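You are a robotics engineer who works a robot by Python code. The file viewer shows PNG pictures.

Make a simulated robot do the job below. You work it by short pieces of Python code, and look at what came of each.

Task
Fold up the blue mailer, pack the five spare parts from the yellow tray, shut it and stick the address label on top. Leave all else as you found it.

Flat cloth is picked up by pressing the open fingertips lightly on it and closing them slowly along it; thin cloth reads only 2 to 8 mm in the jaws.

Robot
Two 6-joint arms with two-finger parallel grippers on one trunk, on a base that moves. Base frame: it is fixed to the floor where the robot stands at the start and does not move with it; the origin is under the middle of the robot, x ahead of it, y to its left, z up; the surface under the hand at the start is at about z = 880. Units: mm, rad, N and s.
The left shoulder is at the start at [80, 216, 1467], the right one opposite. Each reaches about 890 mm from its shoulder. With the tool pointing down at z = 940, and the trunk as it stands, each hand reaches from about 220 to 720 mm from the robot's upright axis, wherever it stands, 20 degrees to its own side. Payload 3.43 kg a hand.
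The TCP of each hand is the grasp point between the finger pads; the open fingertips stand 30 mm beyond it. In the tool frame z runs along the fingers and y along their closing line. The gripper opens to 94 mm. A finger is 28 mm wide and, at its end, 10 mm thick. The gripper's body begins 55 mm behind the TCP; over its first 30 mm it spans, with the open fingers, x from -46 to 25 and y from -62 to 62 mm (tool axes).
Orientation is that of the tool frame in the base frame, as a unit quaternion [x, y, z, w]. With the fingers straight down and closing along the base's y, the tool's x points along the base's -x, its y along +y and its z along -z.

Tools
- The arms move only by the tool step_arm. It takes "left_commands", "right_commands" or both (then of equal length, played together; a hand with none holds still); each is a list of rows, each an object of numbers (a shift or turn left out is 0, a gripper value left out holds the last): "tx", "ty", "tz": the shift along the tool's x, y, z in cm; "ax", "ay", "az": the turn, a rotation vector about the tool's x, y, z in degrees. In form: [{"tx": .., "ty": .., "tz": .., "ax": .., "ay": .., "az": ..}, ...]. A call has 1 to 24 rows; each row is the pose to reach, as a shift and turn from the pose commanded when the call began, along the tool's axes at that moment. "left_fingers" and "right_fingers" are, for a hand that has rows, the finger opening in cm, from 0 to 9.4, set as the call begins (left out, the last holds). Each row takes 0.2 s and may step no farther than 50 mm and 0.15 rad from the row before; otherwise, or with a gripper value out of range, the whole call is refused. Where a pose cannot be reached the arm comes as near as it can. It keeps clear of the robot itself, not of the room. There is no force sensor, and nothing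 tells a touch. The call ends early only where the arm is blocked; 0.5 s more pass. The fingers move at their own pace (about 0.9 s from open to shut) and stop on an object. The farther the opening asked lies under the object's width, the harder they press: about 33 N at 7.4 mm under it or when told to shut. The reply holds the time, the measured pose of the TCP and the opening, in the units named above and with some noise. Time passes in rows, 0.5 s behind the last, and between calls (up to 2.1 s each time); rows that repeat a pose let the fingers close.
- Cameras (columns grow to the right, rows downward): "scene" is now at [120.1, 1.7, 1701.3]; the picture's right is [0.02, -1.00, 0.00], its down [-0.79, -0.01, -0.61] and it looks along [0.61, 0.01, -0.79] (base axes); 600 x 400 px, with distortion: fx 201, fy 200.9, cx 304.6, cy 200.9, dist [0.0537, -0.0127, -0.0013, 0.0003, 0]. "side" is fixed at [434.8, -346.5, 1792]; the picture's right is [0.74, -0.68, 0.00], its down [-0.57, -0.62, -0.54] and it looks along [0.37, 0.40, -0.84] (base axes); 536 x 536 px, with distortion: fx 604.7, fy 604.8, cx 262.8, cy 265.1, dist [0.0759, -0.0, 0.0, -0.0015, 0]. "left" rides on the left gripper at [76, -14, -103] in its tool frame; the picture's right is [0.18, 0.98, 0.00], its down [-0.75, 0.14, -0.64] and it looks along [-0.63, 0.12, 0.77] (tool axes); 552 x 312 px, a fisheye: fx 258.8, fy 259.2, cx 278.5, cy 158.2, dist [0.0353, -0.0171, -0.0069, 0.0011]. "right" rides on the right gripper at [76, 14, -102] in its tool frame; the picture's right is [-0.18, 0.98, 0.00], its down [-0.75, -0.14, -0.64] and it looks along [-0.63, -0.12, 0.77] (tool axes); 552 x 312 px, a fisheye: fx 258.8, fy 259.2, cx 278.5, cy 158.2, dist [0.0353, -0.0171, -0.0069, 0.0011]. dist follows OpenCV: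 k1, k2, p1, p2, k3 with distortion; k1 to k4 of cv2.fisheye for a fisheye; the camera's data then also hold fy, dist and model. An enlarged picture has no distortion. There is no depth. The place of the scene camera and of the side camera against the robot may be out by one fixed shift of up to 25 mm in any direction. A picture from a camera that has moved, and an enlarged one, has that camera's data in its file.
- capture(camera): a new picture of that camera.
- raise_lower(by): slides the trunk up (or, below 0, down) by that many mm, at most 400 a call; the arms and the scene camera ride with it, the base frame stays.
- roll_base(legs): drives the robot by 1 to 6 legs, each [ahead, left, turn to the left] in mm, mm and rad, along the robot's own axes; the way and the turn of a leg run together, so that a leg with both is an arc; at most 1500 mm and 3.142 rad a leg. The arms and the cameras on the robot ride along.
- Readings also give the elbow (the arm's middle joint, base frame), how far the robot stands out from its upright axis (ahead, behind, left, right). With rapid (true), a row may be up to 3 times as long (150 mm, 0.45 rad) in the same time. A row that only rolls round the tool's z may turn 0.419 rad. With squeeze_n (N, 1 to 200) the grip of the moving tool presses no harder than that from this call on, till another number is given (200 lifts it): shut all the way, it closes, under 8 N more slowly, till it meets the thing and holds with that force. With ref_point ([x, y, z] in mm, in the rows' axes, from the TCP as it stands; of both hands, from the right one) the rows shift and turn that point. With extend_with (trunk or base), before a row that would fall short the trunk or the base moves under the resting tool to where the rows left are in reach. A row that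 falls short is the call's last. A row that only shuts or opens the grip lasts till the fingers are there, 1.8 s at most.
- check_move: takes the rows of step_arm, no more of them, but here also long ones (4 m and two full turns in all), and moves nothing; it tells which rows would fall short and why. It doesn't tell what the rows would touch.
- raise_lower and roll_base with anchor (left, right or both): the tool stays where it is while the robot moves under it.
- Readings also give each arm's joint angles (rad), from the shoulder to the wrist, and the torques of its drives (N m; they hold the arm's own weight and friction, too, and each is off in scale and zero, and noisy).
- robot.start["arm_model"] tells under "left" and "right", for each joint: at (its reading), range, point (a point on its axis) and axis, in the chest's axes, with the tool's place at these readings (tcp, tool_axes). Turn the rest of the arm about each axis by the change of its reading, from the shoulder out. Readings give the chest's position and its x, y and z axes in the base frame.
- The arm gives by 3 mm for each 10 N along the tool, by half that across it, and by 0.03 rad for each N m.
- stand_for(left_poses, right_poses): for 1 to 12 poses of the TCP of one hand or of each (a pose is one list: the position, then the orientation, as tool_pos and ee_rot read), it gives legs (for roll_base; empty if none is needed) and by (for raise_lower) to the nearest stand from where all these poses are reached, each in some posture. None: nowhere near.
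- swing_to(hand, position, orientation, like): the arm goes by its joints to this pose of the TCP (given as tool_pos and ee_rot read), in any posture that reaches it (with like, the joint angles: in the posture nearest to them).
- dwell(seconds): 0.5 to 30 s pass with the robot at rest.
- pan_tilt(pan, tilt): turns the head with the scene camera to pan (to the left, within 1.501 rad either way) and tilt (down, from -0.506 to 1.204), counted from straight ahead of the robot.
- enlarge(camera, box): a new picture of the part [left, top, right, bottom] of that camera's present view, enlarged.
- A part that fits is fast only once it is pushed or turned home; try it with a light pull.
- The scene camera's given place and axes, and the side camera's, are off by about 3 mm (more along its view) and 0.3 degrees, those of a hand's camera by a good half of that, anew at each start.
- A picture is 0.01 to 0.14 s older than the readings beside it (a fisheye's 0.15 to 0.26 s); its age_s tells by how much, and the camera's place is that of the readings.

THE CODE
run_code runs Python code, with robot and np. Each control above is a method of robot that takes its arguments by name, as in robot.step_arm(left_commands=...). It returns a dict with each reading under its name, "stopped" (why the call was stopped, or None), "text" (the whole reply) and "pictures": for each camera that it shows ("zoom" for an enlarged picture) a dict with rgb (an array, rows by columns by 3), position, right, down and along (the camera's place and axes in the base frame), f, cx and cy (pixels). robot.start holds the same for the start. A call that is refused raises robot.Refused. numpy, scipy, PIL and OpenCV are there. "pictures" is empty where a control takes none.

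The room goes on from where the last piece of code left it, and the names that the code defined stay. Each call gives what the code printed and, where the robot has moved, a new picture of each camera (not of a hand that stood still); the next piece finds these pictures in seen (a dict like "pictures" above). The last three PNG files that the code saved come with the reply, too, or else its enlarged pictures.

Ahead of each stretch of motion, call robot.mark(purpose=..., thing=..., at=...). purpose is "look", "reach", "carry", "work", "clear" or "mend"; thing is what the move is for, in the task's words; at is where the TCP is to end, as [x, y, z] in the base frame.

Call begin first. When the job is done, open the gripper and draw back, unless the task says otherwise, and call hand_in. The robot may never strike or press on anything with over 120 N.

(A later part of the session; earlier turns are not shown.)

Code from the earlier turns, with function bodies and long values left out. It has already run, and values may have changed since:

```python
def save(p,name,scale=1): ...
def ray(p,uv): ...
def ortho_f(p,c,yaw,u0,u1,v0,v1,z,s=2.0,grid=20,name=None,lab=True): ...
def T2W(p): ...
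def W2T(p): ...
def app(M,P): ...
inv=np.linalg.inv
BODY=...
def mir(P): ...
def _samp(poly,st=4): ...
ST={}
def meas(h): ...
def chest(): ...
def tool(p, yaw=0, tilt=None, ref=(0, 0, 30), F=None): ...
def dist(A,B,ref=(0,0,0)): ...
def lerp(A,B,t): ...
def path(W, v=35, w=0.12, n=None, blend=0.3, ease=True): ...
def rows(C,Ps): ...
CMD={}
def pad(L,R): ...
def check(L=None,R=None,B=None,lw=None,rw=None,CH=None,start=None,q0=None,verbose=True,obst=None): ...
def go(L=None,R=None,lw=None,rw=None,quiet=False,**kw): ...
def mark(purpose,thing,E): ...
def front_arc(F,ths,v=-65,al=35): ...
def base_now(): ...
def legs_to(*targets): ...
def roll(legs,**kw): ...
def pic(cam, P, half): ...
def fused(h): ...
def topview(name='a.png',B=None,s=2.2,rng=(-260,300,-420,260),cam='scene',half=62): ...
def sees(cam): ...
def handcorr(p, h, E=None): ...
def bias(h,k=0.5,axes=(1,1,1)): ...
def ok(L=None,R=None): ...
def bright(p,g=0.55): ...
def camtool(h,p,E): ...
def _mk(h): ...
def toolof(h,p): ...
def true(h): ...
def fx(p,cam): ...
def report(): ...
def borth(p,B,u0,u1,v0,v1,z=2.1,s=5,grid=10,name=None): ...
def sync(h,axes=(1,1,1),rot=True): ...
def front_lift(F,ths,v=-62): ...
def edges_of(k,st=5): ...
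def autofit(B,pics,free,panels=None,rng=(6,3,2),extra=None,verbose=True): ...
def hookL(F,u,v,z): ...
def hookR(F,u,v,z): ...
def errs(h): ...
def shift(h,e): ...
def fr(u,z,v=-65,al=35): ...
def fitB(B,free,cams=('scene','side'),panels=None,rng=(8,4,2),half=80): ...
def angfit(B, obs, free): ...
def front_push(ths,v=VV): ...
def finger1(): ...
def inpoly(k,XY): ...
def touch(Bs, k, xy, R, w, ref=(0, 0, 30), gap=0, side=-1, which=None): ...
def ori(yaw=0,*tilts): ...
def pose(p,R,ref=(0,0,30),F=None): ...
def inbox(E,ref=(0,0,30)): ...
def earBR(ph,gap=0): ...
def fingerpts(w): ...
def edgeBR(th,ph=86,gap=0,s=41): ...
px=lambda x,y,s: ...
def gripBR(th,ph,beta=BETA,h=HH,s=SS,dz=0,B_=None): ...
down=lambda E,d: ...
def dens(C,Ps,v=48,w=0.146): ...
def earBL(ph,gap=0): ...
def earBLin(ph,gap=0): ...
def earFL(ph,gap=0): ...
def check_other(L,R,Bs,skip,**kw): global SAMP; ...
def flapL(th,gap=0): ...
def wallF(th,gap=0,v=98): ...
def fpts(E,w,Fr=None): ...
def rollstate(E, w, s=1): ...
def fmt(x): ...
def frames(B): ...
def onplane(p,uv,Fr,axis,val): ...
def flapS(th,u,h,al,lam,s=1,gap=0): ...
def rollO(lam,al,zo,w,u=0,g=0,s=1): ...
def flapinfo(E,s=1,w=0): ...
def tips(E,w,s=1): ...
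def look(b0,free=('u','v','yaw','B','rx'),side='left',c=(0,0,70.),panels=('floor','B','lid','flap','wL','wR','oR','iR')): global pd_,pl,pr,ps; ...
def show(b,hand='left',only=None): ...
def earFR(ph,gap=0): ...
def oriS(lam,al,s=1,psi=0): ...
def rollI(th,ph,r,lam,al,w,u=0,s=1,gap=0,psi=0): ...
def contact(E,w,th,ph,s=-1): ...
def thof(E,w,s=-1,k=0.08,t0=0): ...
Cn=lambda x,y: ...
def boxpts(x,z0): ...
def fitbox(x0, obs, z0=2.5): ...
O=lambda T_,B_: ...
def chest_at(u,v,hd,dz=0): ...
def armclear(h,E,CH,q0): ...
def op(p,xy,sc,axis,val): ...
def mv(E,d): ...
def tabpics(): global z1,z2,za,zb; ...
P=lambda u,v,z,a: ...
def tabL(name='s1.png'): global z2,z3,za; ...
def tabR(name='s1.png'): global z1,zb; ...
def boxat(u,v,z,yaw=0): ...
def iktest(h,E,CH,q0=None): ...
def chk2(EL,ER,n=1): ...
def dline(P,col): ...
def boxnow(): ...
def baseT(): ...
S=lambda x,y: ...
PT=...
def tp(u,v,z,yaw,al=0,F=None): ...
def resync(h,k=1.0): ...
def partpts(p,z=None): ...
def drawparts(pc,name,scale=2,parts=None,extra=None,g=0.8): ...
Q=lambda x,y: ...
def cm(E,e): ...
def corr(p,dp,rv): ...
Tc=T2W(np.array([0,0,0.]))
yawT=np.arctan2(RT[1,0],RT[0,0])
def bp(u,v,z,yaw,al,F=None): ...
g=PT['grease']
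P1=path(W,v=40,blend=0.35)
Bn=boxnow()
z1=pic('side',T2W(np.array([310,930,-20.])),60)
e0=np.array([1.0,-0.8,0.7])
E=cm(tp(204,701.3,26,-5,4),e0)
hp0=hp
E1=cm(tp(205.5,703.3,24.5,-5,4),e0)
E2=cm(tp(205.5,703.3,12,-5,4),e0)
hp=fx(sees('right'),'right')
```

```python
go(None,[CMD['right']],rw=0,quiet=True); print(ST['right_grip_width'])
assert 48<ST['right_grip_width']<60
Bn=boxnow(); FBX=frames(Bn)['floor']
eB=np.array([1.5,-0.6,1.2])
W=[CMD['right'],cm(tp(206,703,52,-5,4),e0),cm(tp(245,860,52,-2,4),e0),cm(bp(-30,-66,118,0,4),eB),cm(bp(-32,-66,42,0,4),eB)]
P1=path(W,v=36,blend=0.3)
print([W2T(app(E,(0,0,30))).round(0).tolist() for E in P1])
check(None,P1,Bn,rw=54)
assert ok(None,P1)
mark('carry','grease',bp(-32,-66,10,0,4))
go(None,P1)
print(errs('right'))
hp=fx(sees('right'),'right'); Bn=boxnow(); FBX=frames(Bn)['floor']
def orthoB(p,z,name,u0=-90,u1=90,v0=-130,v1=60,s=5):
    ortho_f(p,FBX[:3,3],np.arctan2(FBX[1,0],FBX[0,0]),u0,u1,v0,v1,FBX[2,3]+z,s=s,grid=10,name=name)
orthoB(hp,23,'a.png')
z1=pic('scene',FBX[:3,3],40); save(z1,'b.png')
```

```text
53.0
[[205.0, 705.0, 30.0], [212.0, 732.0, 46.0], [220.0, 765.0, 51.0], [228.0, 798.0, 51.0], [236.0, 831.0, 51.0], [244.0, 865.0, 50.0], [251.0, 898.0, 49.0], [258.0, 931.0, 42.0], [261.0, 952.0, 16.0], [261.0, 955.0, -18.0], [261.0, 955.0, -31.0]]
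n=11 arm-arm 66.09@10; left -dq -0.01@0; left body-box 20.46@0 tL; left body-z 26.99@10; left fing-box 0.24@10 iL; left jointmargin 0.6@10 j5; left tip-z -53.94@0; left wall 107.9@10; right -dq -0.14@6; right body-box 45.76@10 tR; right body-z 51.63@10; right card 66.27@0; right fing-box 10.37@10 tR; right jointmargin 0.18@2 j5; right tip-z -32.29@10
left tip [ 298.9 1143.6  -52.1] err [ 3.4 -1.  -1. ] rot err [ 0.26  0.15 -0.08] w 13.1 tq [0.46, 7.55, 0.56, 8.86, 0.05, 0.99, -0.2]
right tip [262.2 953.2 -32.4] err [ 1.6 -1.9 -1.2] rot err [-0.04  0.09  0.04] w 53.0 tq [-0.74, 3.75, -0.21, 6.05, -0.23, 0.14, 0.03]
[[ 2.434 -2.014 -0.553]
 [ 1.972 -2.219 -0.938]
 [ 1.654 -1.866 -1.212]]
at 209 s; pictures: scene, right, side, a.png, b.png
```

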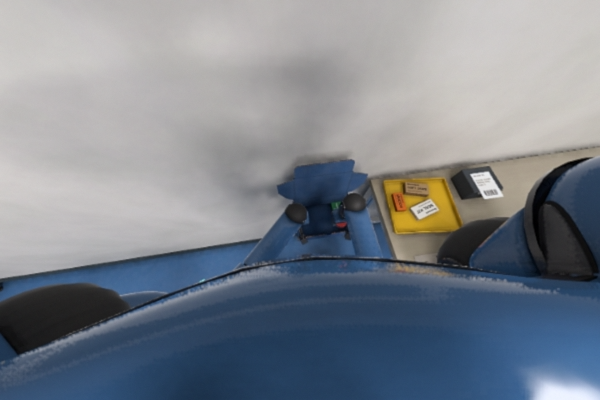

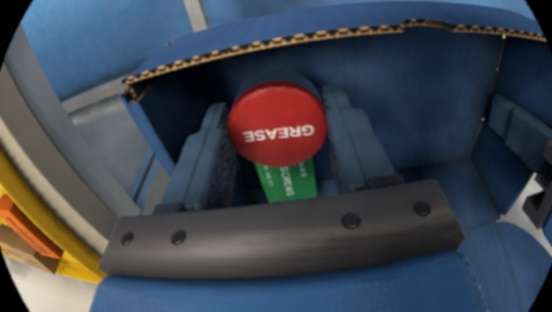

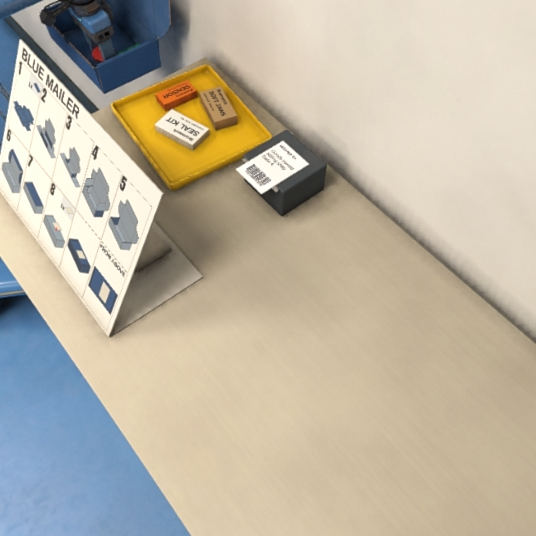

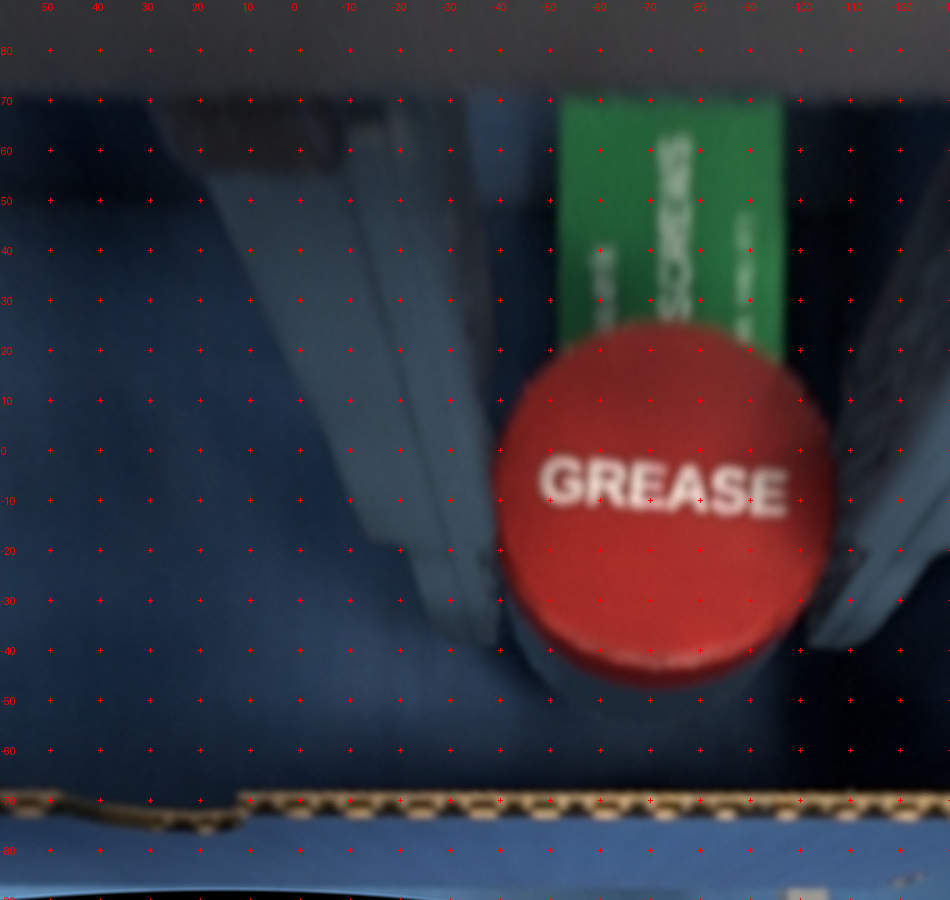

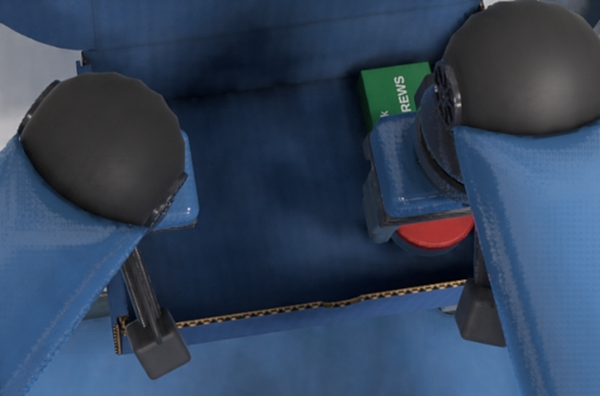

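```python
eB=np.array([2.0,-2.0,-0.8])
E=cm(bp(-32,-66,9.8,0,4),eB)
go(None,path([CMD['right'],E],v=16))
print(errs('right')); Bn=boxnow(); print({k:round(float(Bn[k]),2) for k in('u','v','dz','rx','ry','yaw')})
s_=PT['sensor']
W=[CMD['right'],bp(-25,-64,116,0,6),tp(280,860,58,-3,10),tp(s_['u']-2,s_['v']+6,58,-5.3,13),tp(s_['u'],s_['v'],36,-5.3,13)]
P1=path(W,v=40,blend=0.35)
print([W2T(app(E,(0,0,30))).round(0).tolist() for E in P1])
check(None,P1+[tp(s_['u'],s_['v'],13,-5.3,13)],Bn,rw=59)
print(ok(None,P1))
hp=fx(sees('right'),'right'); orthoB(hp,23,'a.png')
```

```text
left tip [ 299.  1143.6  -52.1] err [ 3.5 -1.  -1. ] rot err [ 0.26  0.15 -0.08] w 13.1 tq [0.22, 7.24, 0.86, 8.79, 0.03, 0.81, -0.09]
right tip [260.4 954.9 -61.1] err [ 0.3 -2.1  0.1] rot err [-0.11  0.13 -0.04] w 53.0 tq [-0.2, 3.88, -0.09, 6.09, -0.16, 0.12, -0.05]
[[ 2.581 -1.22  -0.793]
 [ 1.026 -1.731 -1.014]
 [ 0.364 -2.008  0.108]]
{'u': 294.24, 'v': 1021.03, 'dz': -71.58, 'rx': 0.28, 'ry': 0.1, 'yaw': -0.03}
[[262.0, 957.0, -40.0], [266.0, 954.0, -1.0], [270.0, 935.0, 33.0], [275.0, 902.0, 52.0], [280.0, 863.0, 55.0], [284.0, 823.0, 57.0], [288.0, 784.0, 58.0], [292.0, 745.0, 56.0], [296.0, 706.0, 49.0], [298.0, 699.0, 36.0]]
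n=11 arm-arm 64.33@0; left -dq -0.01@0; left body-box 20.27@10 tL; left body-z 26.99@10; left fing-box 0.41@0 iL; left jointmargin 0.6@10 j5; left tip-z -53.94@0; left wall 107.9@10; right -dq -0.15@4; right body-box 37.02@0 tR; right body-z 42.95@0; right card 93.02@9; right fing-box 8.9@0 tR; right jointmargin 0.28@3 j5; right tip-z -40.85@0; right wall 106.88@10
True
at 210 s; pictures: scene, right, side, a.png
```

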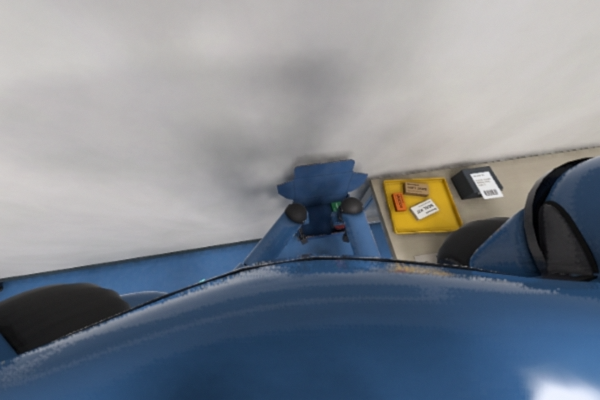

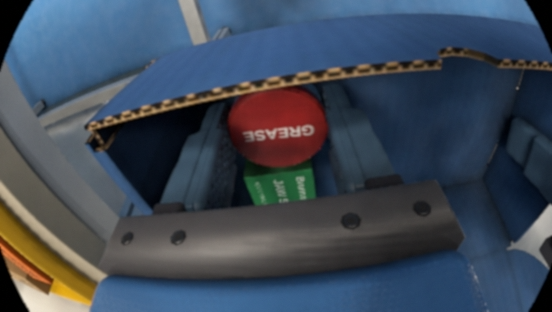

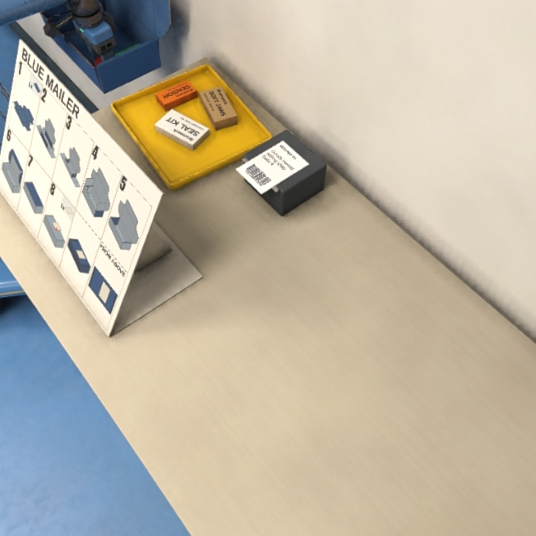

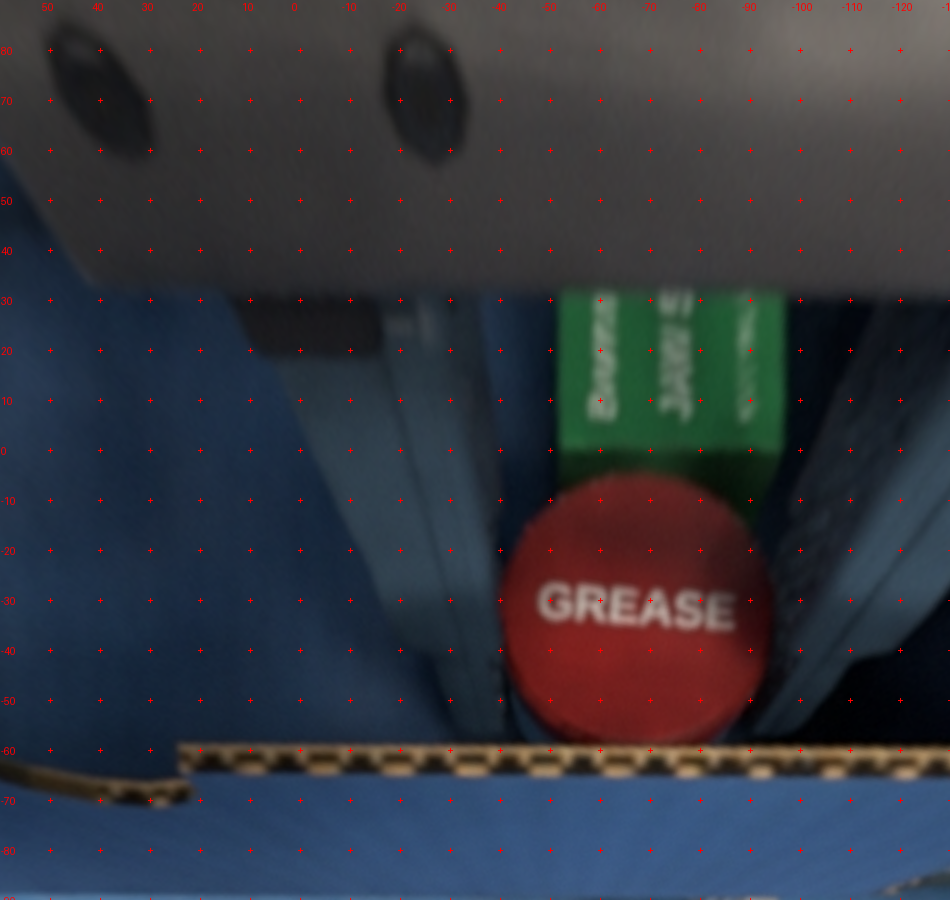

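```python
mark('carry','grease',cm(bp(-32,-66,8,0,4),eB))
go(None,[cm(bp(-32,-66,8,0,4),eB)],quiet=True)
mark('clear','grease',P1[2])
go(None,[CMD['right']],rw=59,quiet=True)
go(None,P1[:3],quiet=True)
mark('reach','sensor',tp(s_['u'],s_['v'],13,-5.3,13))
go(None,[cm(E,e0) for E in P1[3:]],rw=52)
print(errs('right')); Bn=boxnow(); print({k:round(float(Bn[k]),2) for k in('u','v','dz','rx','ry','yaw')})
hp=fx(sees('right'),'right')
ortho_f(hp,Tc,yawT,240,370,630,765,Tc[2]+22.5,s=6,grid=10,name='b.png')
z1=pic('scene',FBX[:3,3],40); save(z1,'a.png')
```

```text
left tip [ 296.6 1143.6  -52.5] err [ 1.1 -1.1 -1.4] rot err [ 0.52  0.11 -0.02] w 13.1 tq [0.67, 8.48, 1.16, 8.66, 0.08, 1.07, -0.09]
right tip [298.9 699.1  35.1] err [ 1.9 -0.3 -0.2] rot err [0.1  0.04 0.39] w 53.1 tq [-0.84, 9.23, -0.08, 7.18, -0.17, 0.24, -0.03]
[[ 1.39   0.21   0.069]
 [ 0.947 -1.123 -0.352]
 [ 1.877 -0.356 -0.222]]
{'u': 293.11, 'v': 1021.21, 'dz': -72.31, 'rx': 0.51, 'ry': 0.09, 'yaw': 0.01}
at 214 s; pictures: scene, right, side, b.png, a.png
```

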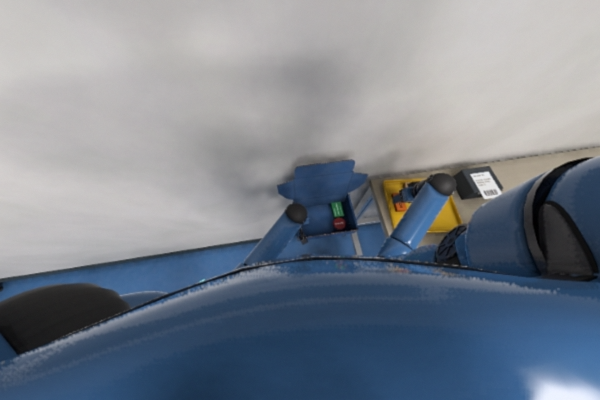

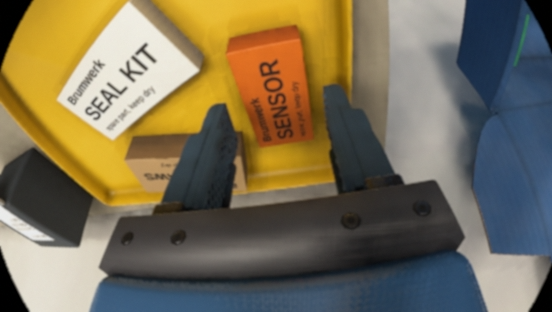

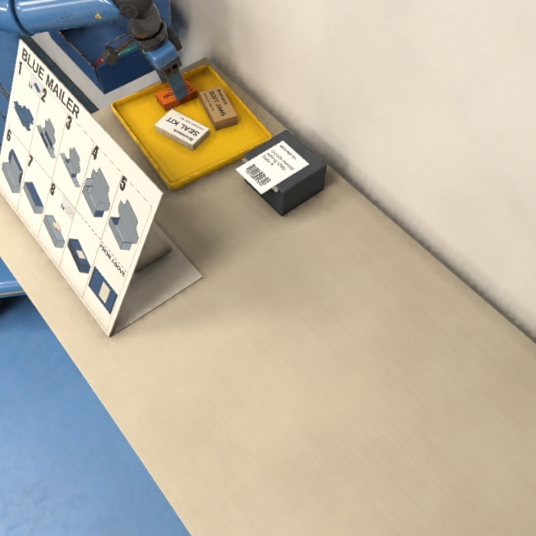

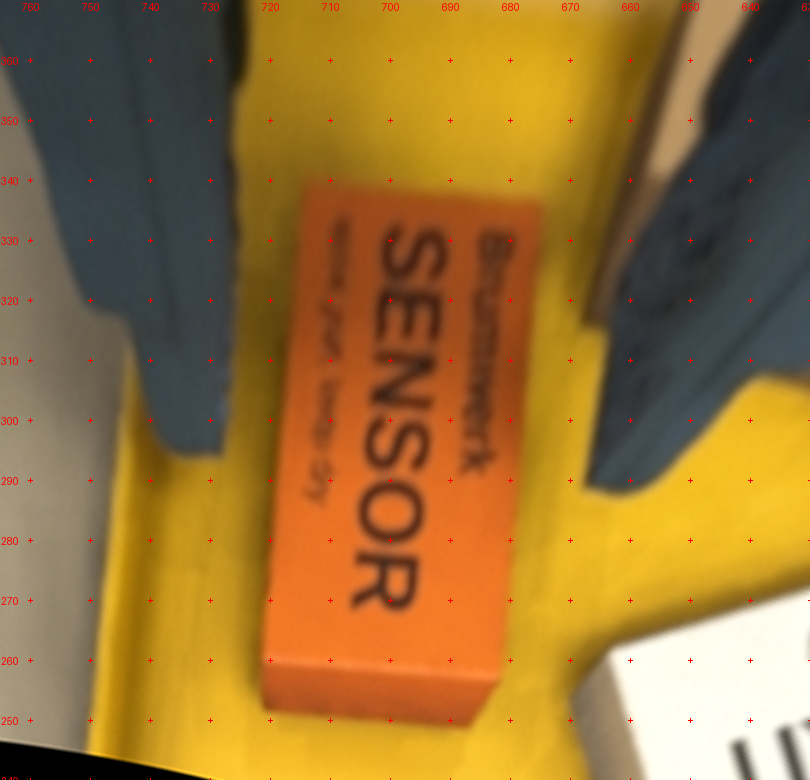

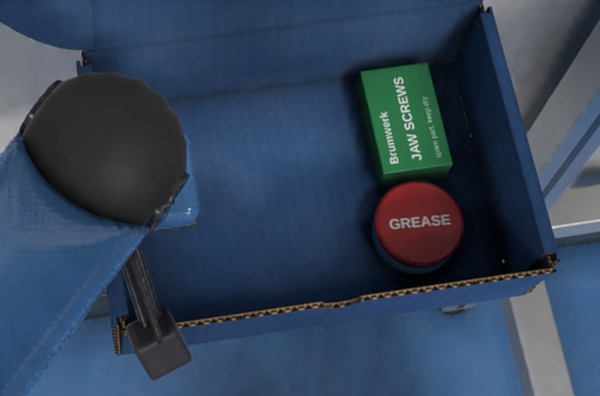

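```python
e0=np.array([1.3,-0.4,0.0])
E2=cm(tp(298,697.4,13.5,-5.3,13),e0)
go(None,path([CMD['right'],E2],v=11))
er=errs('right'); print(er)
assert er[:,2].mean()<2
go(None,[CMD['right']],rw=0,quiet=True); print(ST['right_grip_width'])
assert 35<ST['right_grip_width']<45
Bn=boxnow(); FBX=frames(Bn)['floor']
eB=np.array([1.7,-0.8,0.6])
W=[CMD['right'],cm(tp(297,698,54,-5.3,13),e0),cm(tp(293,860,56,-2,13),e0),cm(bp(16,-72,122,0,13),eB),cm(bp(29,-73,75,0,13),eB),cm(bp(30,-73,35,0,13),eB)]
P1=path(W,v=36,blend=0.3)
print([W2T(app(E,(0,0,30))).round(0).tolist() for E in P1])
check(None,P1,Bn,rw=47)
assert ok(None,P1)
mark('carry','sensor',W[-1])
go(None,P1)
print(errs('right'))
hp=fx(sees('right'),'right'); Bn=boxnow(); print({k:round(float(Bn[k]),2) for k in('u','v','dz','rx','ry','yaw')})
orthoB(hp,25,'a.png')
z1=pic('scene',FBX[:3,3],40); save(z1,'b.png')
```

```text
left tip [ 296.7 1143.5  -52.5] err [ 1.2 -1.2 -1.4] rot err [ 0.52  0.11 -0.02] w 13.1 tq [0.17, 8.02, 1.0, 8.43, 0.05, 0.94, -0.18]
right tip [298.2 697.7  14.4] err [ 1.5 -0.1  0.9] rot err [0.06 0.15 0.33] w 53.1 tq [0.02, 9.78, -0.06, 6.78, -0.03, 0.11, -0.05]
[[ 1.033 -0.144  0.269]
 [ 1.32  -0.253 -1.155]
 [ 1.587 -0.132  0.906]]
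39.3
[[296.0, 699.0, 33.0], [295.0, 729.0, 50.0], [294.0, 764.0, 54.0], [293.0, 799.0, 55.0], [294.0, 835.0, 55.0], [296.0, 870.0, 54.0], [300.0, 906.0, 52.0], [308.0, 938.0, 41.0], [317.0, 948.0, 11.0], [321.0, 949.0, -24.0], [321.0, 949.0, -39.0]]
n=11 arm-arm 72.82@10; left -dq -0.01@0; left body-box 20.56@0 tL; left body-z 26.99@10; left fing-box 0.18@0 eBL; left jointmargin 0.6@10 j5; left tip-z -53.94@0; left wall 107.9@10; right -dq -0.14@6; right body-box 27.99@10 lid; right body-z 38.1@10; right card 93.07@0; right fing-box 6.66@10 tR; right jointmargin 0.32@2 j5; right tip-z -42.0@10; right wall 84.9@10
left tip [ 296.6 1143.6  -52.5] err [ 1.1 -1.1 -1.4] rot err [ 0.52  0.11 -0.02] w 13.1 tq [0.08, 8.58, 1.06, 8.6, 0.06, 1.0, -0.19]
right tip [322.1 950.1 -36.8] err [0.6 1.4 1.8] rot err [-0.12  0.2   0.02] w 39.0 tq [0.0, 5.37, 0.11, 6.01, -0.13, 0.26, -0.05]
[[ 1.581  0.143  1.067]
 [ 0.817 -0.415  0.375]
 [ 0.747  1.453  1.803]]
{'u': 293.11, 'v': 1021.21, 'dz': -72.36, 'rx': 0.52, 'ry': 0.09, 'yaw': 0.01}
at 220 s; pictures: scene, right, side, a.png, b.png
```

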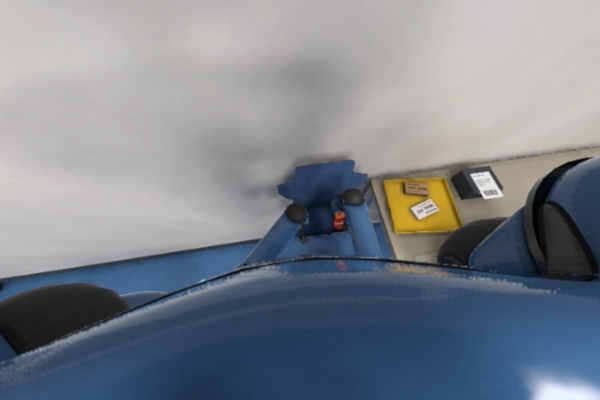

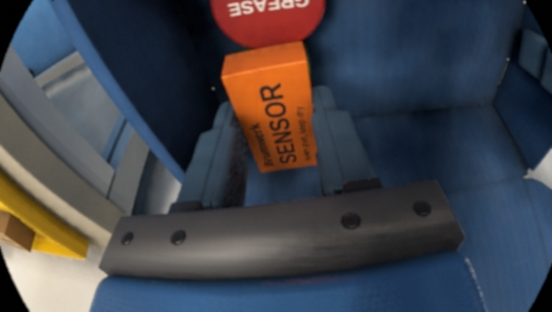

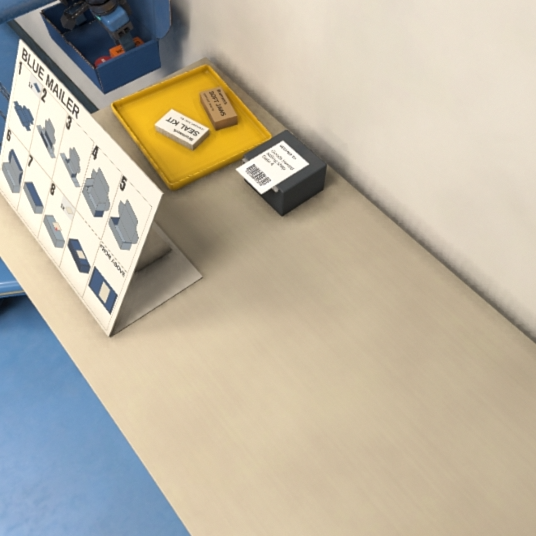

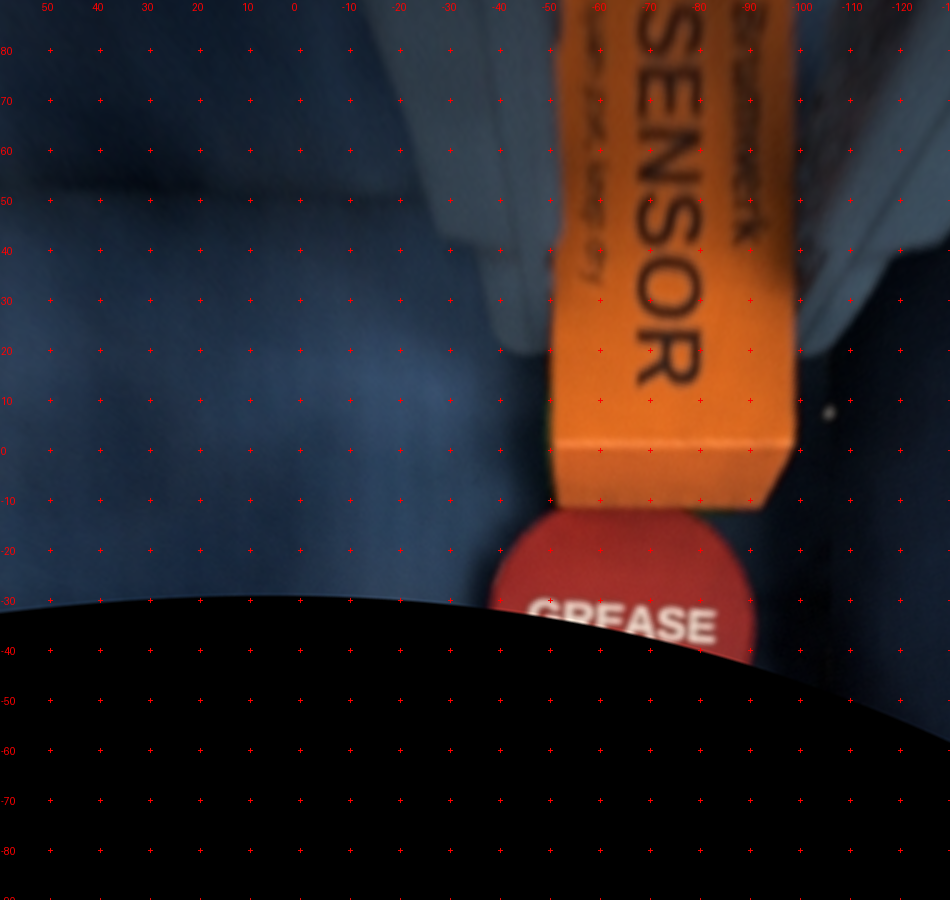

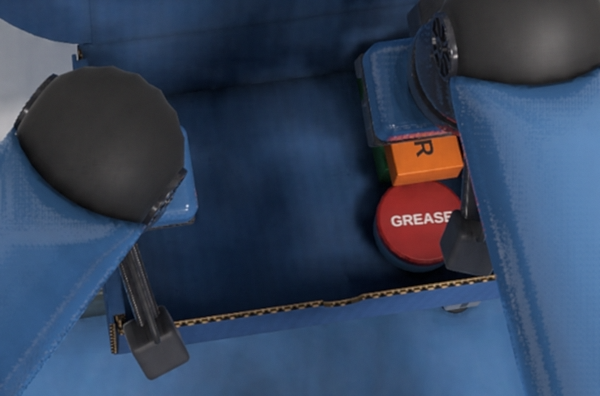

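```python
raw=sees('right'); M=toolof('right',raw); hq=fx(raw,'right'); Mi=inv(M)
def intool(uv,z=None,x=None):
    o=app(Mi,np.array(hq['position'])); d=Mi[:3,:3]@ray(hq,uv)
    t=(z-o[2])/d[2] if z is not None else (x-o[0])/d[0]
    return (o+t*d).round(1)
for uv in [(120,218),(436,181),(100,268),(464,238)]:
    print(uv,intool(uv,z=-55),intool(uv,x=15),intool(uv,x=20),intool(uv,x=25))
Bp=BODY['right']
for z0 in range(-55,-220,-10):
    m=(Bp[:,2]<=z0+0.1)&(Bp[:,2]>z0-10)
    if m.any(): print(z0,Bp[m].min(0).round(0),Bp[m].max(0).round(0))
for v in (-5,0,5):
    check(None,[bp(10,v,8,0,13)],Bn,rw=62,start={'right':bp(10,v,8,0,13),'left':CMD['left']})
print(inbox(CMD['left']), app(inv(FBX),app(true('left'),(0,0,30))), (inv(FBX)@true('left'))[:3,:3].round(2))
z1=pic('side',app(true('right'),(0,0,-70)),45); save(z1,'a.png')
z2=pic('scene',app(true('left'),(0,0,-70)),45); save(z2,'b.png')
```

```text
(120, 218) [ 22.2 -51.7 -55. ] [ 15.  -60.5 -48.9] [ 20.  -54.4 -53.1] [ 25.  -48.3 -57.4]
(436, 181) [ 21.8  49.7 -55. ] [ 15.   54.2 -49.2] [ 20.   50.9 -53.5] [ 25.   47.7 -57.7]
(100, 268) [ -19.  -100.9  -55. ] [ 15.  -60.  -71.4] [ 20.  -53.9 -73.8] [ 25.  -47.9 -76.2]
(464, 238) [-19.2  76.  -55. ] [ 15.   53.8 -71.5] [ 20.   50.6 -73.9] [ 25.   47.4 -76.3]
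-55 [-46. -62. -62.] [ 25.  62. -55.]
-65 [-46. -62. -70.] [ 25.  62. -70.]
-75 [-46. -62. -78.] [ 25.  62. -78.]
-85 [-66. -62. -95.] [ 96.  62. -85.]
-95 [ -66.  -62. -105.] [103.  62. -95.]
-105 [ -66.  -62. -114.] [ 104.   62. -105.]
-115 [ -66.  -62. -125.] [ 102.   62. -115.]
-125 [ -66.  -44. -134.] [  98.   44. -125.]
-135 [ -66.  -44. -145.] [  84.   44. -135.]
-145 [ -44.  -44. -150.] [  44.   44. -146.]
-155 [ -44.  -44. -165.] [  44.   44. -155.]
-165 [ -44.  -44. -175.] [  44.   44. -165.]
-175 [ -44.  -44. -185.] [  45.   45. -175.]
-185 [ -49.  -49. -195.] [  47.   48. -185.]
-195 [ -48.  -49. -205.] [  50.   48. -195.]
-205 [ -50.  -49. -215.] [  48.   50. -205.]
-215 [ -47.  -49. -225.] [  48.   48. -215.]
n=1 arm-arm 5.86@0; left -dq -0.01@0; left body-box 20.59@0 tL; left body-z 26.99@0; left fing-box 0.17@0 eBL; left jointmargin 0.6@0 j5; left tip-z -53.94@0; left wall 107.9@0; right -dq -0.27@0; right body-box 29.02@0 F; right body-z 12.34@0; right fing-box 3.92@0 floor; right jointmargin 0.73@0 j5; right tip-z -67.82@0; right wall 103.24@0
n=1 arm-arm 1.59@0; left -dq -0.01@0; left body-box 20.59@0 tL; left body-z 26.99@0; left fing-box 0.17@0 eBL; left jointmargin 0.6@0 j5; left tip-z -53.94@0; left wall 107.9@0; right -dq -0.29@0; right body-box 28.49@0 F; right body-z 12.38@0; right fing-box 3.92@0 floor; right jointmargin 0.73@0 j5; right tip-z -67.78@0; right wall 103.24@0
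n=1 arm-arm 3.81@0; left -dq -0.01@0; left body-box 20.59@0 tL; left body-z 26.99@0; left fing-box 0.17@0 eBL; left jointmargin 0.6@0 j5; left tip-z -53.94@0; left wall 107.9@0; right -dq -0.31@0; right body-box 28.53@0 F; right body-z 12.43@0; right fing-box 3.91@0 floor; right jointmargin 0.73@0 j5; right tip-z -67.73@0; right wall 103.25@0
[ 332.7 1385.9  -51.1] [  3.452 122.586  18.692] [[-0.98 -0.    0.2 ]
 [-0.    1.   -0.  ]
 [-0.2  -0.   -0.98]]
at 220 s; pictures: a.png, b.png
```

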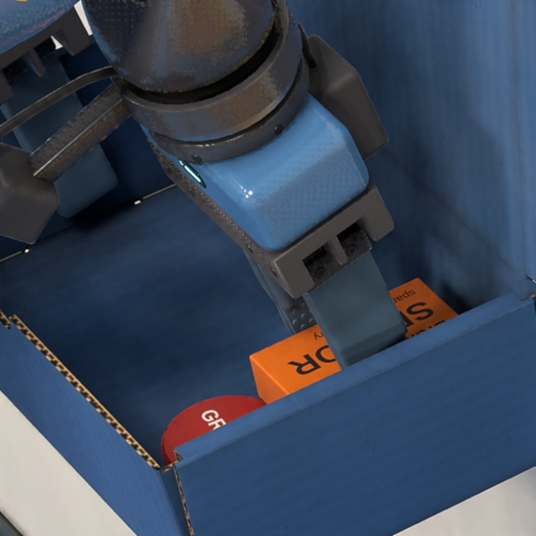

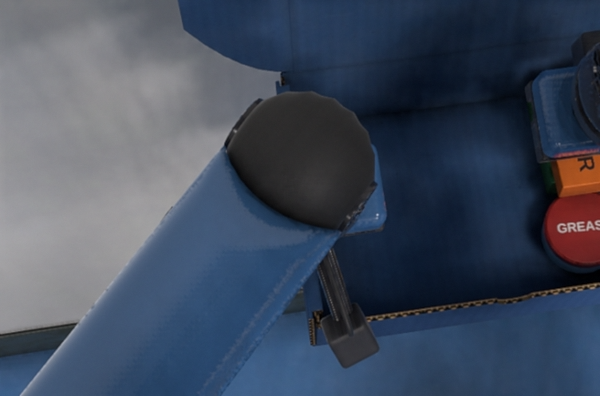

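```python
eB=np.array([1.1,0.3,1.0])
E=cm(bp(30,-74,31.5,0,13),eB)
go(None,[E])
Bn=boxnow(); print({k:round(float(Bn[k]),2) for k in('u','v','dz','rx','ry','yaw')})
for v in (0,3,6): print(v,chk2(None,[bp(20,-40,120,0,13),bp(10,v,100,0,13),bp(10,v,8,0,13)]))
k_=PT['seal kit']
W=[CMD['right'],bp(16,-70,120,0,13),tp(285,850,58,-15,13),tp(k_['u']+4,k_['v']+25,58,-70,13),tp(k_['u'],k_['v'],34,-73.6,13)]
P1=path(W,v=40,w=0.135,blend=0.35)
print([W2T(app(E,(0,0,30))).round(0).tolist() for E in P1])
check(None,P1+[tp(k_['u'],k_['v'],13,-73.6,13)],Bn,rw=47)
print(ok(None,P1))
```

```text
left tip [ 296.4 1144.9  -50.8] err [0.9 0.3 0.3] rot err [1.07 0.05 0.04] w 13.2 tq [0.12, 9.04, 0.73, 9.59, 0.19, 1.15, -0.05]
right tip [324.2 946.2 -41.4] err [ 2.1 -0.4  1.2] rot err [-0.04  0.21 -0.11] w 39.0 tq [-0.48, 5.37, -0.14, 6.09, -0.28, 0.24, -0.06]
{'u': 293.13, 'v': 1022.03, 'dz': -72.74, 'rx': 1.01, 'ry': 0.04, 'yaw': 0.04}
0 ok
3 ok
6 ok
[[319.0, 947.0, -21.0], [312.0, 943.0, 17.0], [302.0, 918.0, 45.0], [293.0, 881.0, 54.0], [287.0, 845.0, 56.0], [281.0, 810.0, 57.0], [276.0, 777.0, 58.0], [271.0, 745.0, 58.0], [266.0, 715.0, 57.0], [262.0, 684.0, 55.0], [257.0, 653.0, 52.0], [252.0, 619.0, 44.0], [250.0, 608.0, 34.0]]
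n=14 arm-arm 74.14@0; left -dq -0.02@0; left body-box 19.97@0 tL; left body-z 26.99@13; left fing-box 0.2@13 iL; left jointmargin 0.6@13 j5; left tip-z -53.94@0; left wall 107.9@13; right -dq -0.13@1; right body-box 32.1@0 lid; right body-z 55.58@0; right card 74.85@12; right fing-box 6.19@0 tR; right jointmargin 0.34@8 j5; right tip-z -24.52@0; right wall 87.35@0
True
at 220 s; pictures: scene, right, side
```

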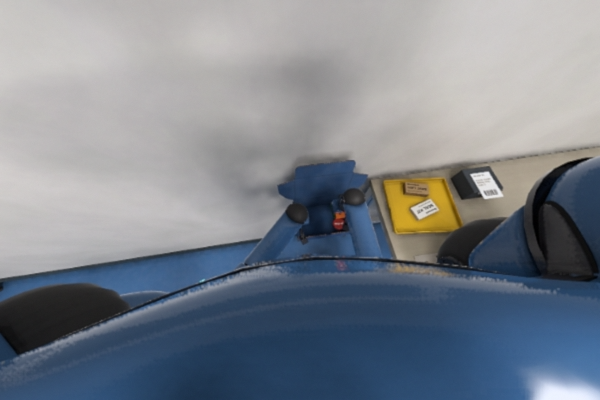

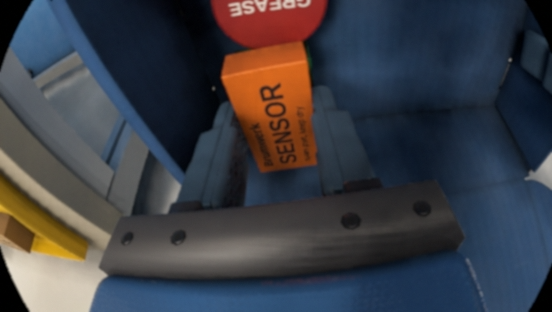

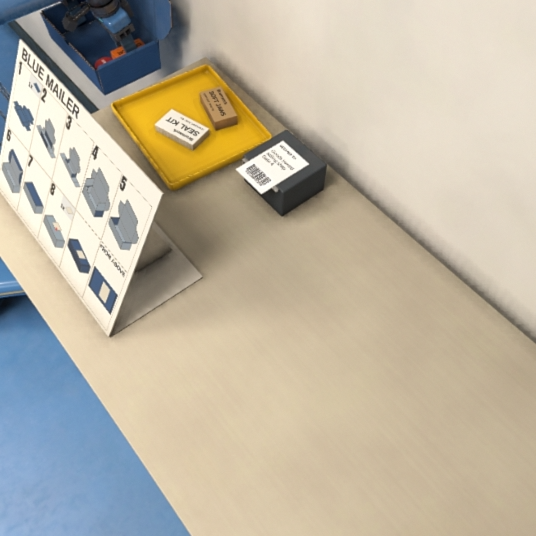

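```python
mark('clear','sensor',P1[2])
go(None,[CMD['right']],rw=47,quiet=True)
go(None,P1[:3],quiet=True)
mark('reach','seal kit',tp(k_['u'],k_['v'],12,-73.6,13))
go(None,[cm(E,e0) for E in P1[3:]],rw=70)
print(errs('right')); Bn=boxnow(); print({k:round(float(Bn[k]),2) for k in('u','v','dz','rx','ry','yaw')})
hp=fx(sees('right'),'right')
ortho_f(hp,Tc,yawT,180,400,520,690,Tc[2]+21,s=4.5,grid=10,name='b.png')
z1=pic('scene',FBX[:3,3],40); save(z1,'a.png')
```

```text
left tip [ 296.  1144.6  -51.9] err [ 0.5 -0.  -0.8] rot err [ 0.68  0.12 -0.05] w 13.2 tq [0.04, 8.59, 1.07, 8.96, 0.06, 1.06, -0.15]
right tip [250.9 607.5  33.8] err [ 2.3 -0.4 -0.2] rot err [-0.1   0.02  0.05] w 70.4 tq [0.4, 10.77, -0.11, 6.74, -0.36, 0.25, -0.07]
[[ 1.577  0.511  1.769]
 [ 1.436 -0.543  0.769]
 [ 2.312 -0.348 -0.256]]
{'u': 292.89, 'v': 1021.64, 'dz': -72.36, 'rx': 0.68, 'ry': 0.1, 'yaw': 0.0}
at 225 s; pictures: scene, right, side, b.png, a.png
```

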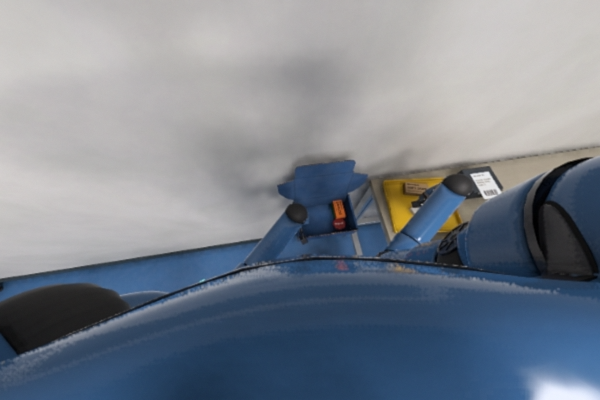

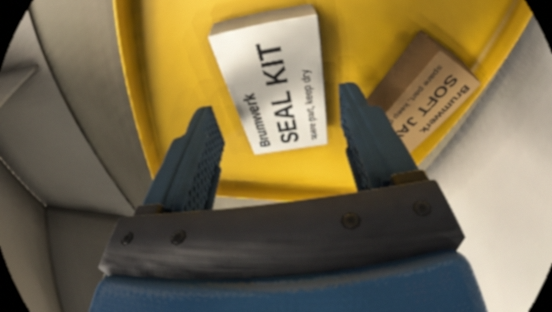

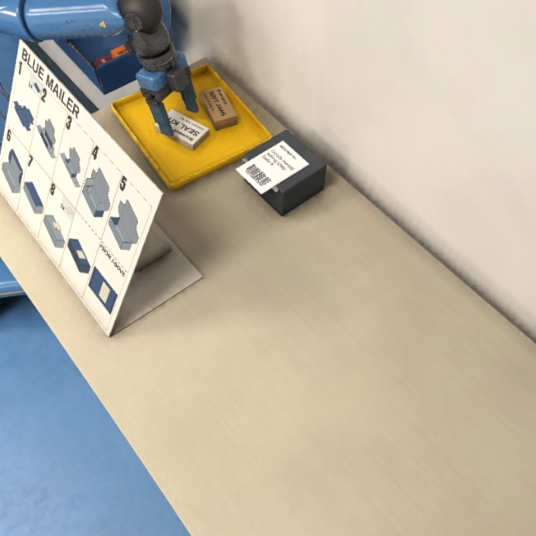

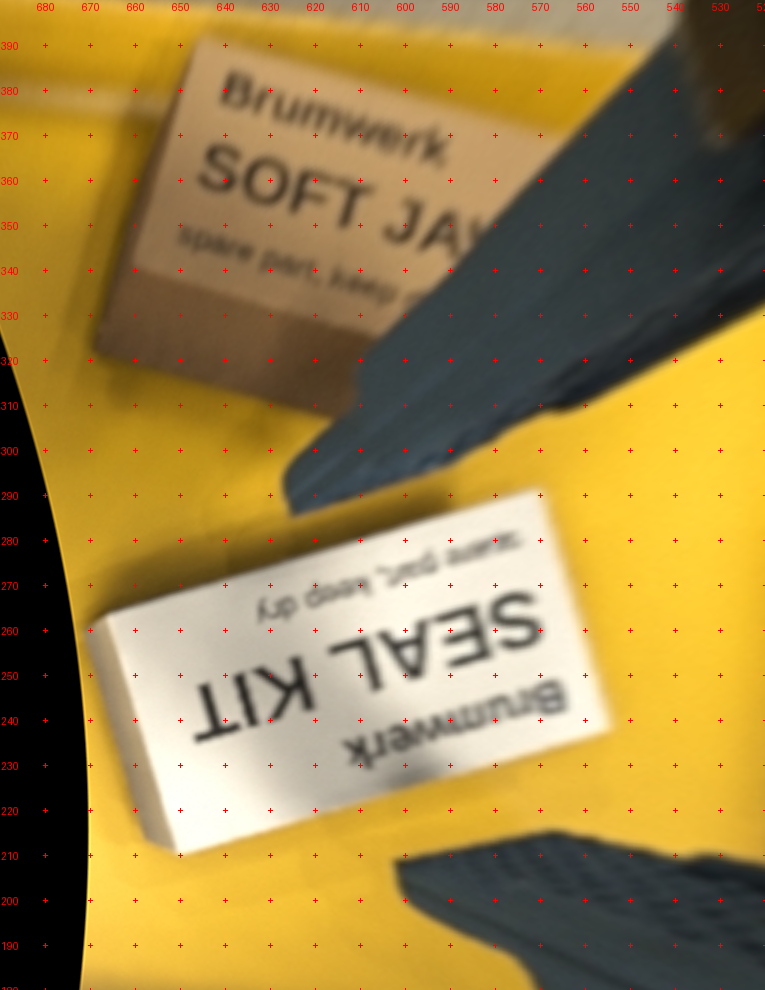

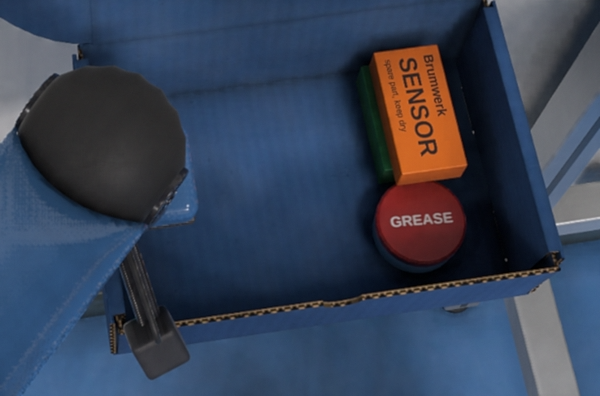

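```python
e0=np.array([1.6,-0.2,0.6])
E2=cm(tp(249.8,610,12.5,-73.5,13),e0)
go(None,path([CMD['right'],E2],v=11),quiet=True)
er=errs('right'); print(er)
assert er[:,2].mean()<2.5
go(None,[CMD['right']],rw=0,quiet=True); print(ST['right_grip_width'])
assert 51<ST['right_grip_width']<60
Bn=boxnow(); FBX=frames(Bn)['floor']
eB=np.array([1.5,-0.3,0.6])
W=[CMD['right'],cm(tp(250,612,55,-73,13),e0),cm(tp(278,850,57,-10,13),e0),cm(bp(2,-50,124,0,13),eB),cm(bp(8,0,112,0,13),eB),cm(bp(10,3,55,0,13),eB)]
P1=path(W,v=36,w=0.135,blend=0.3)
print([W2T(app(E,(0,0,30))).round(0).tolist() for E in P1])
check(None,P1,Bn,rw=56)
assert ok(None,P1)
mark('carry','seal kit',bp(10,3,10.5,0,13))
go(None,P1)
print(errs('right'))
hp=fx(sees('right'),'right'); Bn=boxnow(); print({k:round(float(Bn[k]),2) for k in('u','v','dz','rx','ry','yaw')})
z2=pic('side',app(true('right'),(0,0,-40)),70); save(z2,'a.png')
z1=pic('scene',FBX[:3,3],40); save(z1,'b.png')
```

```text
[[ 2.494 -1.848 -0.931]
 [ 1.306 -1.795 -0.349]
 [ 2.256 -1.885 -1.3  ]]
54.5
[[248.0, 612.0, 31.0], [252.0, 638.0, 46.0], [255.0, 665.0, 51.0], [259.0, 693.0, 54.0], [262.0, 721.0, 55.0], [265.0, 750.0, 56.0], [269.0, 781.0, 56.0], [273.0, 814.0, 55.0], [277.0, 849.0, 55.0], [282.0, 884.0, 54.0], [286.0, 919.0, 53.0], [291.0, 953.0, 50.0], [296.0, 988.0, 46.0], [299.0, 1016.0, 29.0], [301.0, 1023.0, -4.0], [302.0, 1024.0, -18.0]]
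n=16 arm-arm 3.34@14; left -dq -0.02@0; left body-box 20.21@15 tL; left body-z 26.99@15; left fing-box 0.24@15 eFL; left jointmargin 0.6@15 j5; left tip-z -53.94@0; left wall 107.9@15; right -dq -0.14@11; right body-box 49.59@15 lid; right body-z 58.69@15; right card 75.93@0; right fing-box 46.24@10 tR; right jointmargin 0.35@4 j5; right tip-z -21.39@15; right wall 104.75@15
left tip [ 296.  1144.5  -51.9] err [ 0.5 -0.2 -0.8] rot err [ 0.67  0.12 -0.05] w 13.2 tq [-0.13, 8.56, 0.67, 8.76, 0.19, 1.04, -0.13]
right tip [ 300.1 1025.   -18. ] err [-1.5  0.7 -0.1] rot err [ 0.   -0.1   0.05] w 54.5 tq [-0.1, 4.47, 0.0, 6.71, -0.14, 0.29, 0.0]
[[-0.735 -0.577 -0.557]
 [ 0.063 -0.776 -0.578]
 [-1.529  0.7   -0.101]]
{'u': 292.93, 'v': 1021.53, 'dz': -72.37, 'rx': 0.68, 'ry': 0.11, 'yaw': 0.0}
at 231 s; pictures: scene, right, side, a.png, b.png
```

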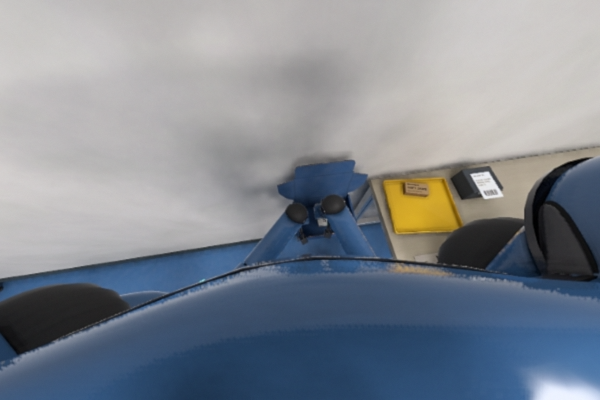

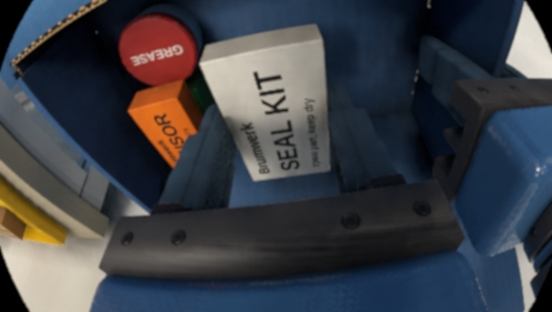

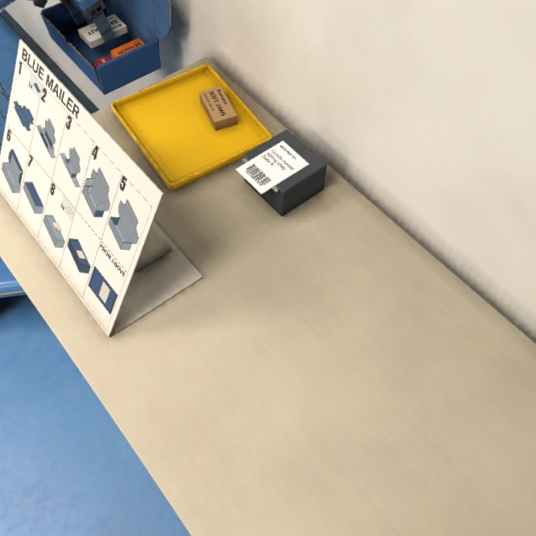

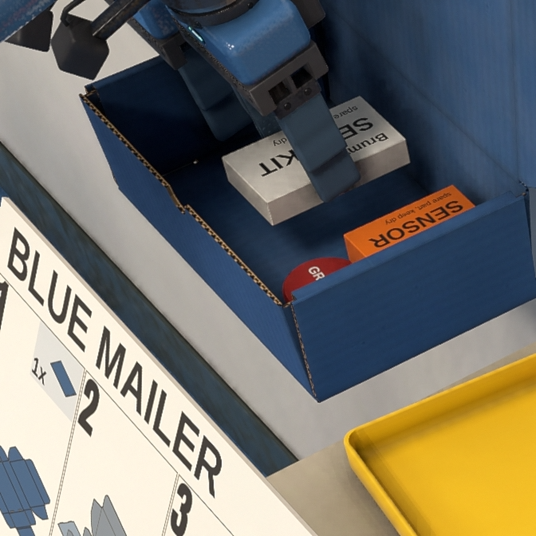

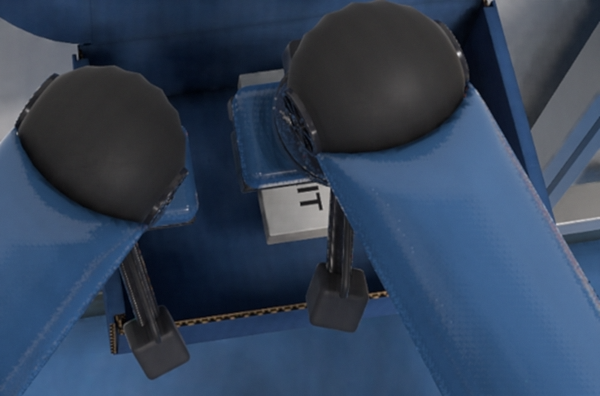

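```python
eB=np.array([-0.3,-0.3,-0.4])
E=cm(bp(10,3,9.5,0,13),eB)
go(None,path([CMD['right'],E],v=18))
print(errs('right')); Bn=boxnow(); print({k:round(float(Bn[k]),2) for k in('u','v','dz','rx','ry','yaw')})
j_=PT['soft jaws']
for al in (13,):
    W=[CMD['right'],bp(6,0,105,0,13),bp(-2,-70,126,0,13),tp(282,840,58,-25,13),tp(j_['u']-8,j_['v']+25,58,-100,al),tp(j_['u'],j_['v'],44,-105.9,al)]
    P1=path(W,v=40,w=0.14,blend=0.35)
    print([W2T(app(E,(0,0,30))).round(0).tolist() for E in P1])
    check(None,P1+[tp(j_['u'],j_['v'],17,-105.9,al)],Bn,rw=61)
    print(ok(None,P1))
```

```text
left tip [ 296.  1144.6  -52. ] err [ 0.5 -0.  -0.9] rot err [ 0.71  0.13 -0.07] w 13.2 tq [0.23, 8.45, 0.56, 8.89, -0.03, 1.07, -0.11]
right tip [ 302.6 1023.9  -61.5] err [-0.7 -0.9  0.9] rot err [ 0.04 -0.1  -0.12] w 54.5 tq [-0.62, 4.35, -0.04, 6.43, -0.27, 0.2, -0.03]
[[-0.793 -0.466 -0.66 ]
 [-0.764 -0.817 -1.02 ]
 [-0.707 -0.949  0.888]]
{'u': 292.89, 'v': 1021.64, 'dz': -72.48, 'rx': 0.7, 'ry': 0.11, 'yaw': -0.01}
[[302.0, 1024.0, -41.0], [300.0, 1018.0, -1.0], [297.0, 999.0, 33.0], [293.0, 963.0, 47.0], [289.0, 923.0, 53.0], [287.0, 886.0, 56.0], [289.0, 858.0, 56.0], [292.0, 832.0, 57.0], [296.0, 806.0, 57.0], [300.0, 781.0, 58.0], [305.0, 758.0, 58.0], [310.0, 735.0, 58.0], [316.0, 713.0, 58.0], [322.0, 690.0, 57.0], [327.0, 668.0, 56.0], [334.0, 645.0, 54.0], [340.0, 621.0, 50.0], [344.0, 609.0, 44.0]]
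n=19 arm-arm 2.95@0; left -dq -0.02@0; left body-box 20.29@0 tL; left body-z 26.99@18; left fing-box 0.23@18 eFL; left jointmargin 0.6@18 j5; left tip-z -53.94@0; left wall 107.9@18; right -dq -0.15@4; right body-box 43.68@8 wR; right body-z 36.07@0; right card 99.4@17; right fing-box 27.8@0 floor; right jointmargin 0.29@14 j5; right tip-z -44.04@0; right wall 25.66@17
True
at 232 s; pictures: scene, right, side
```

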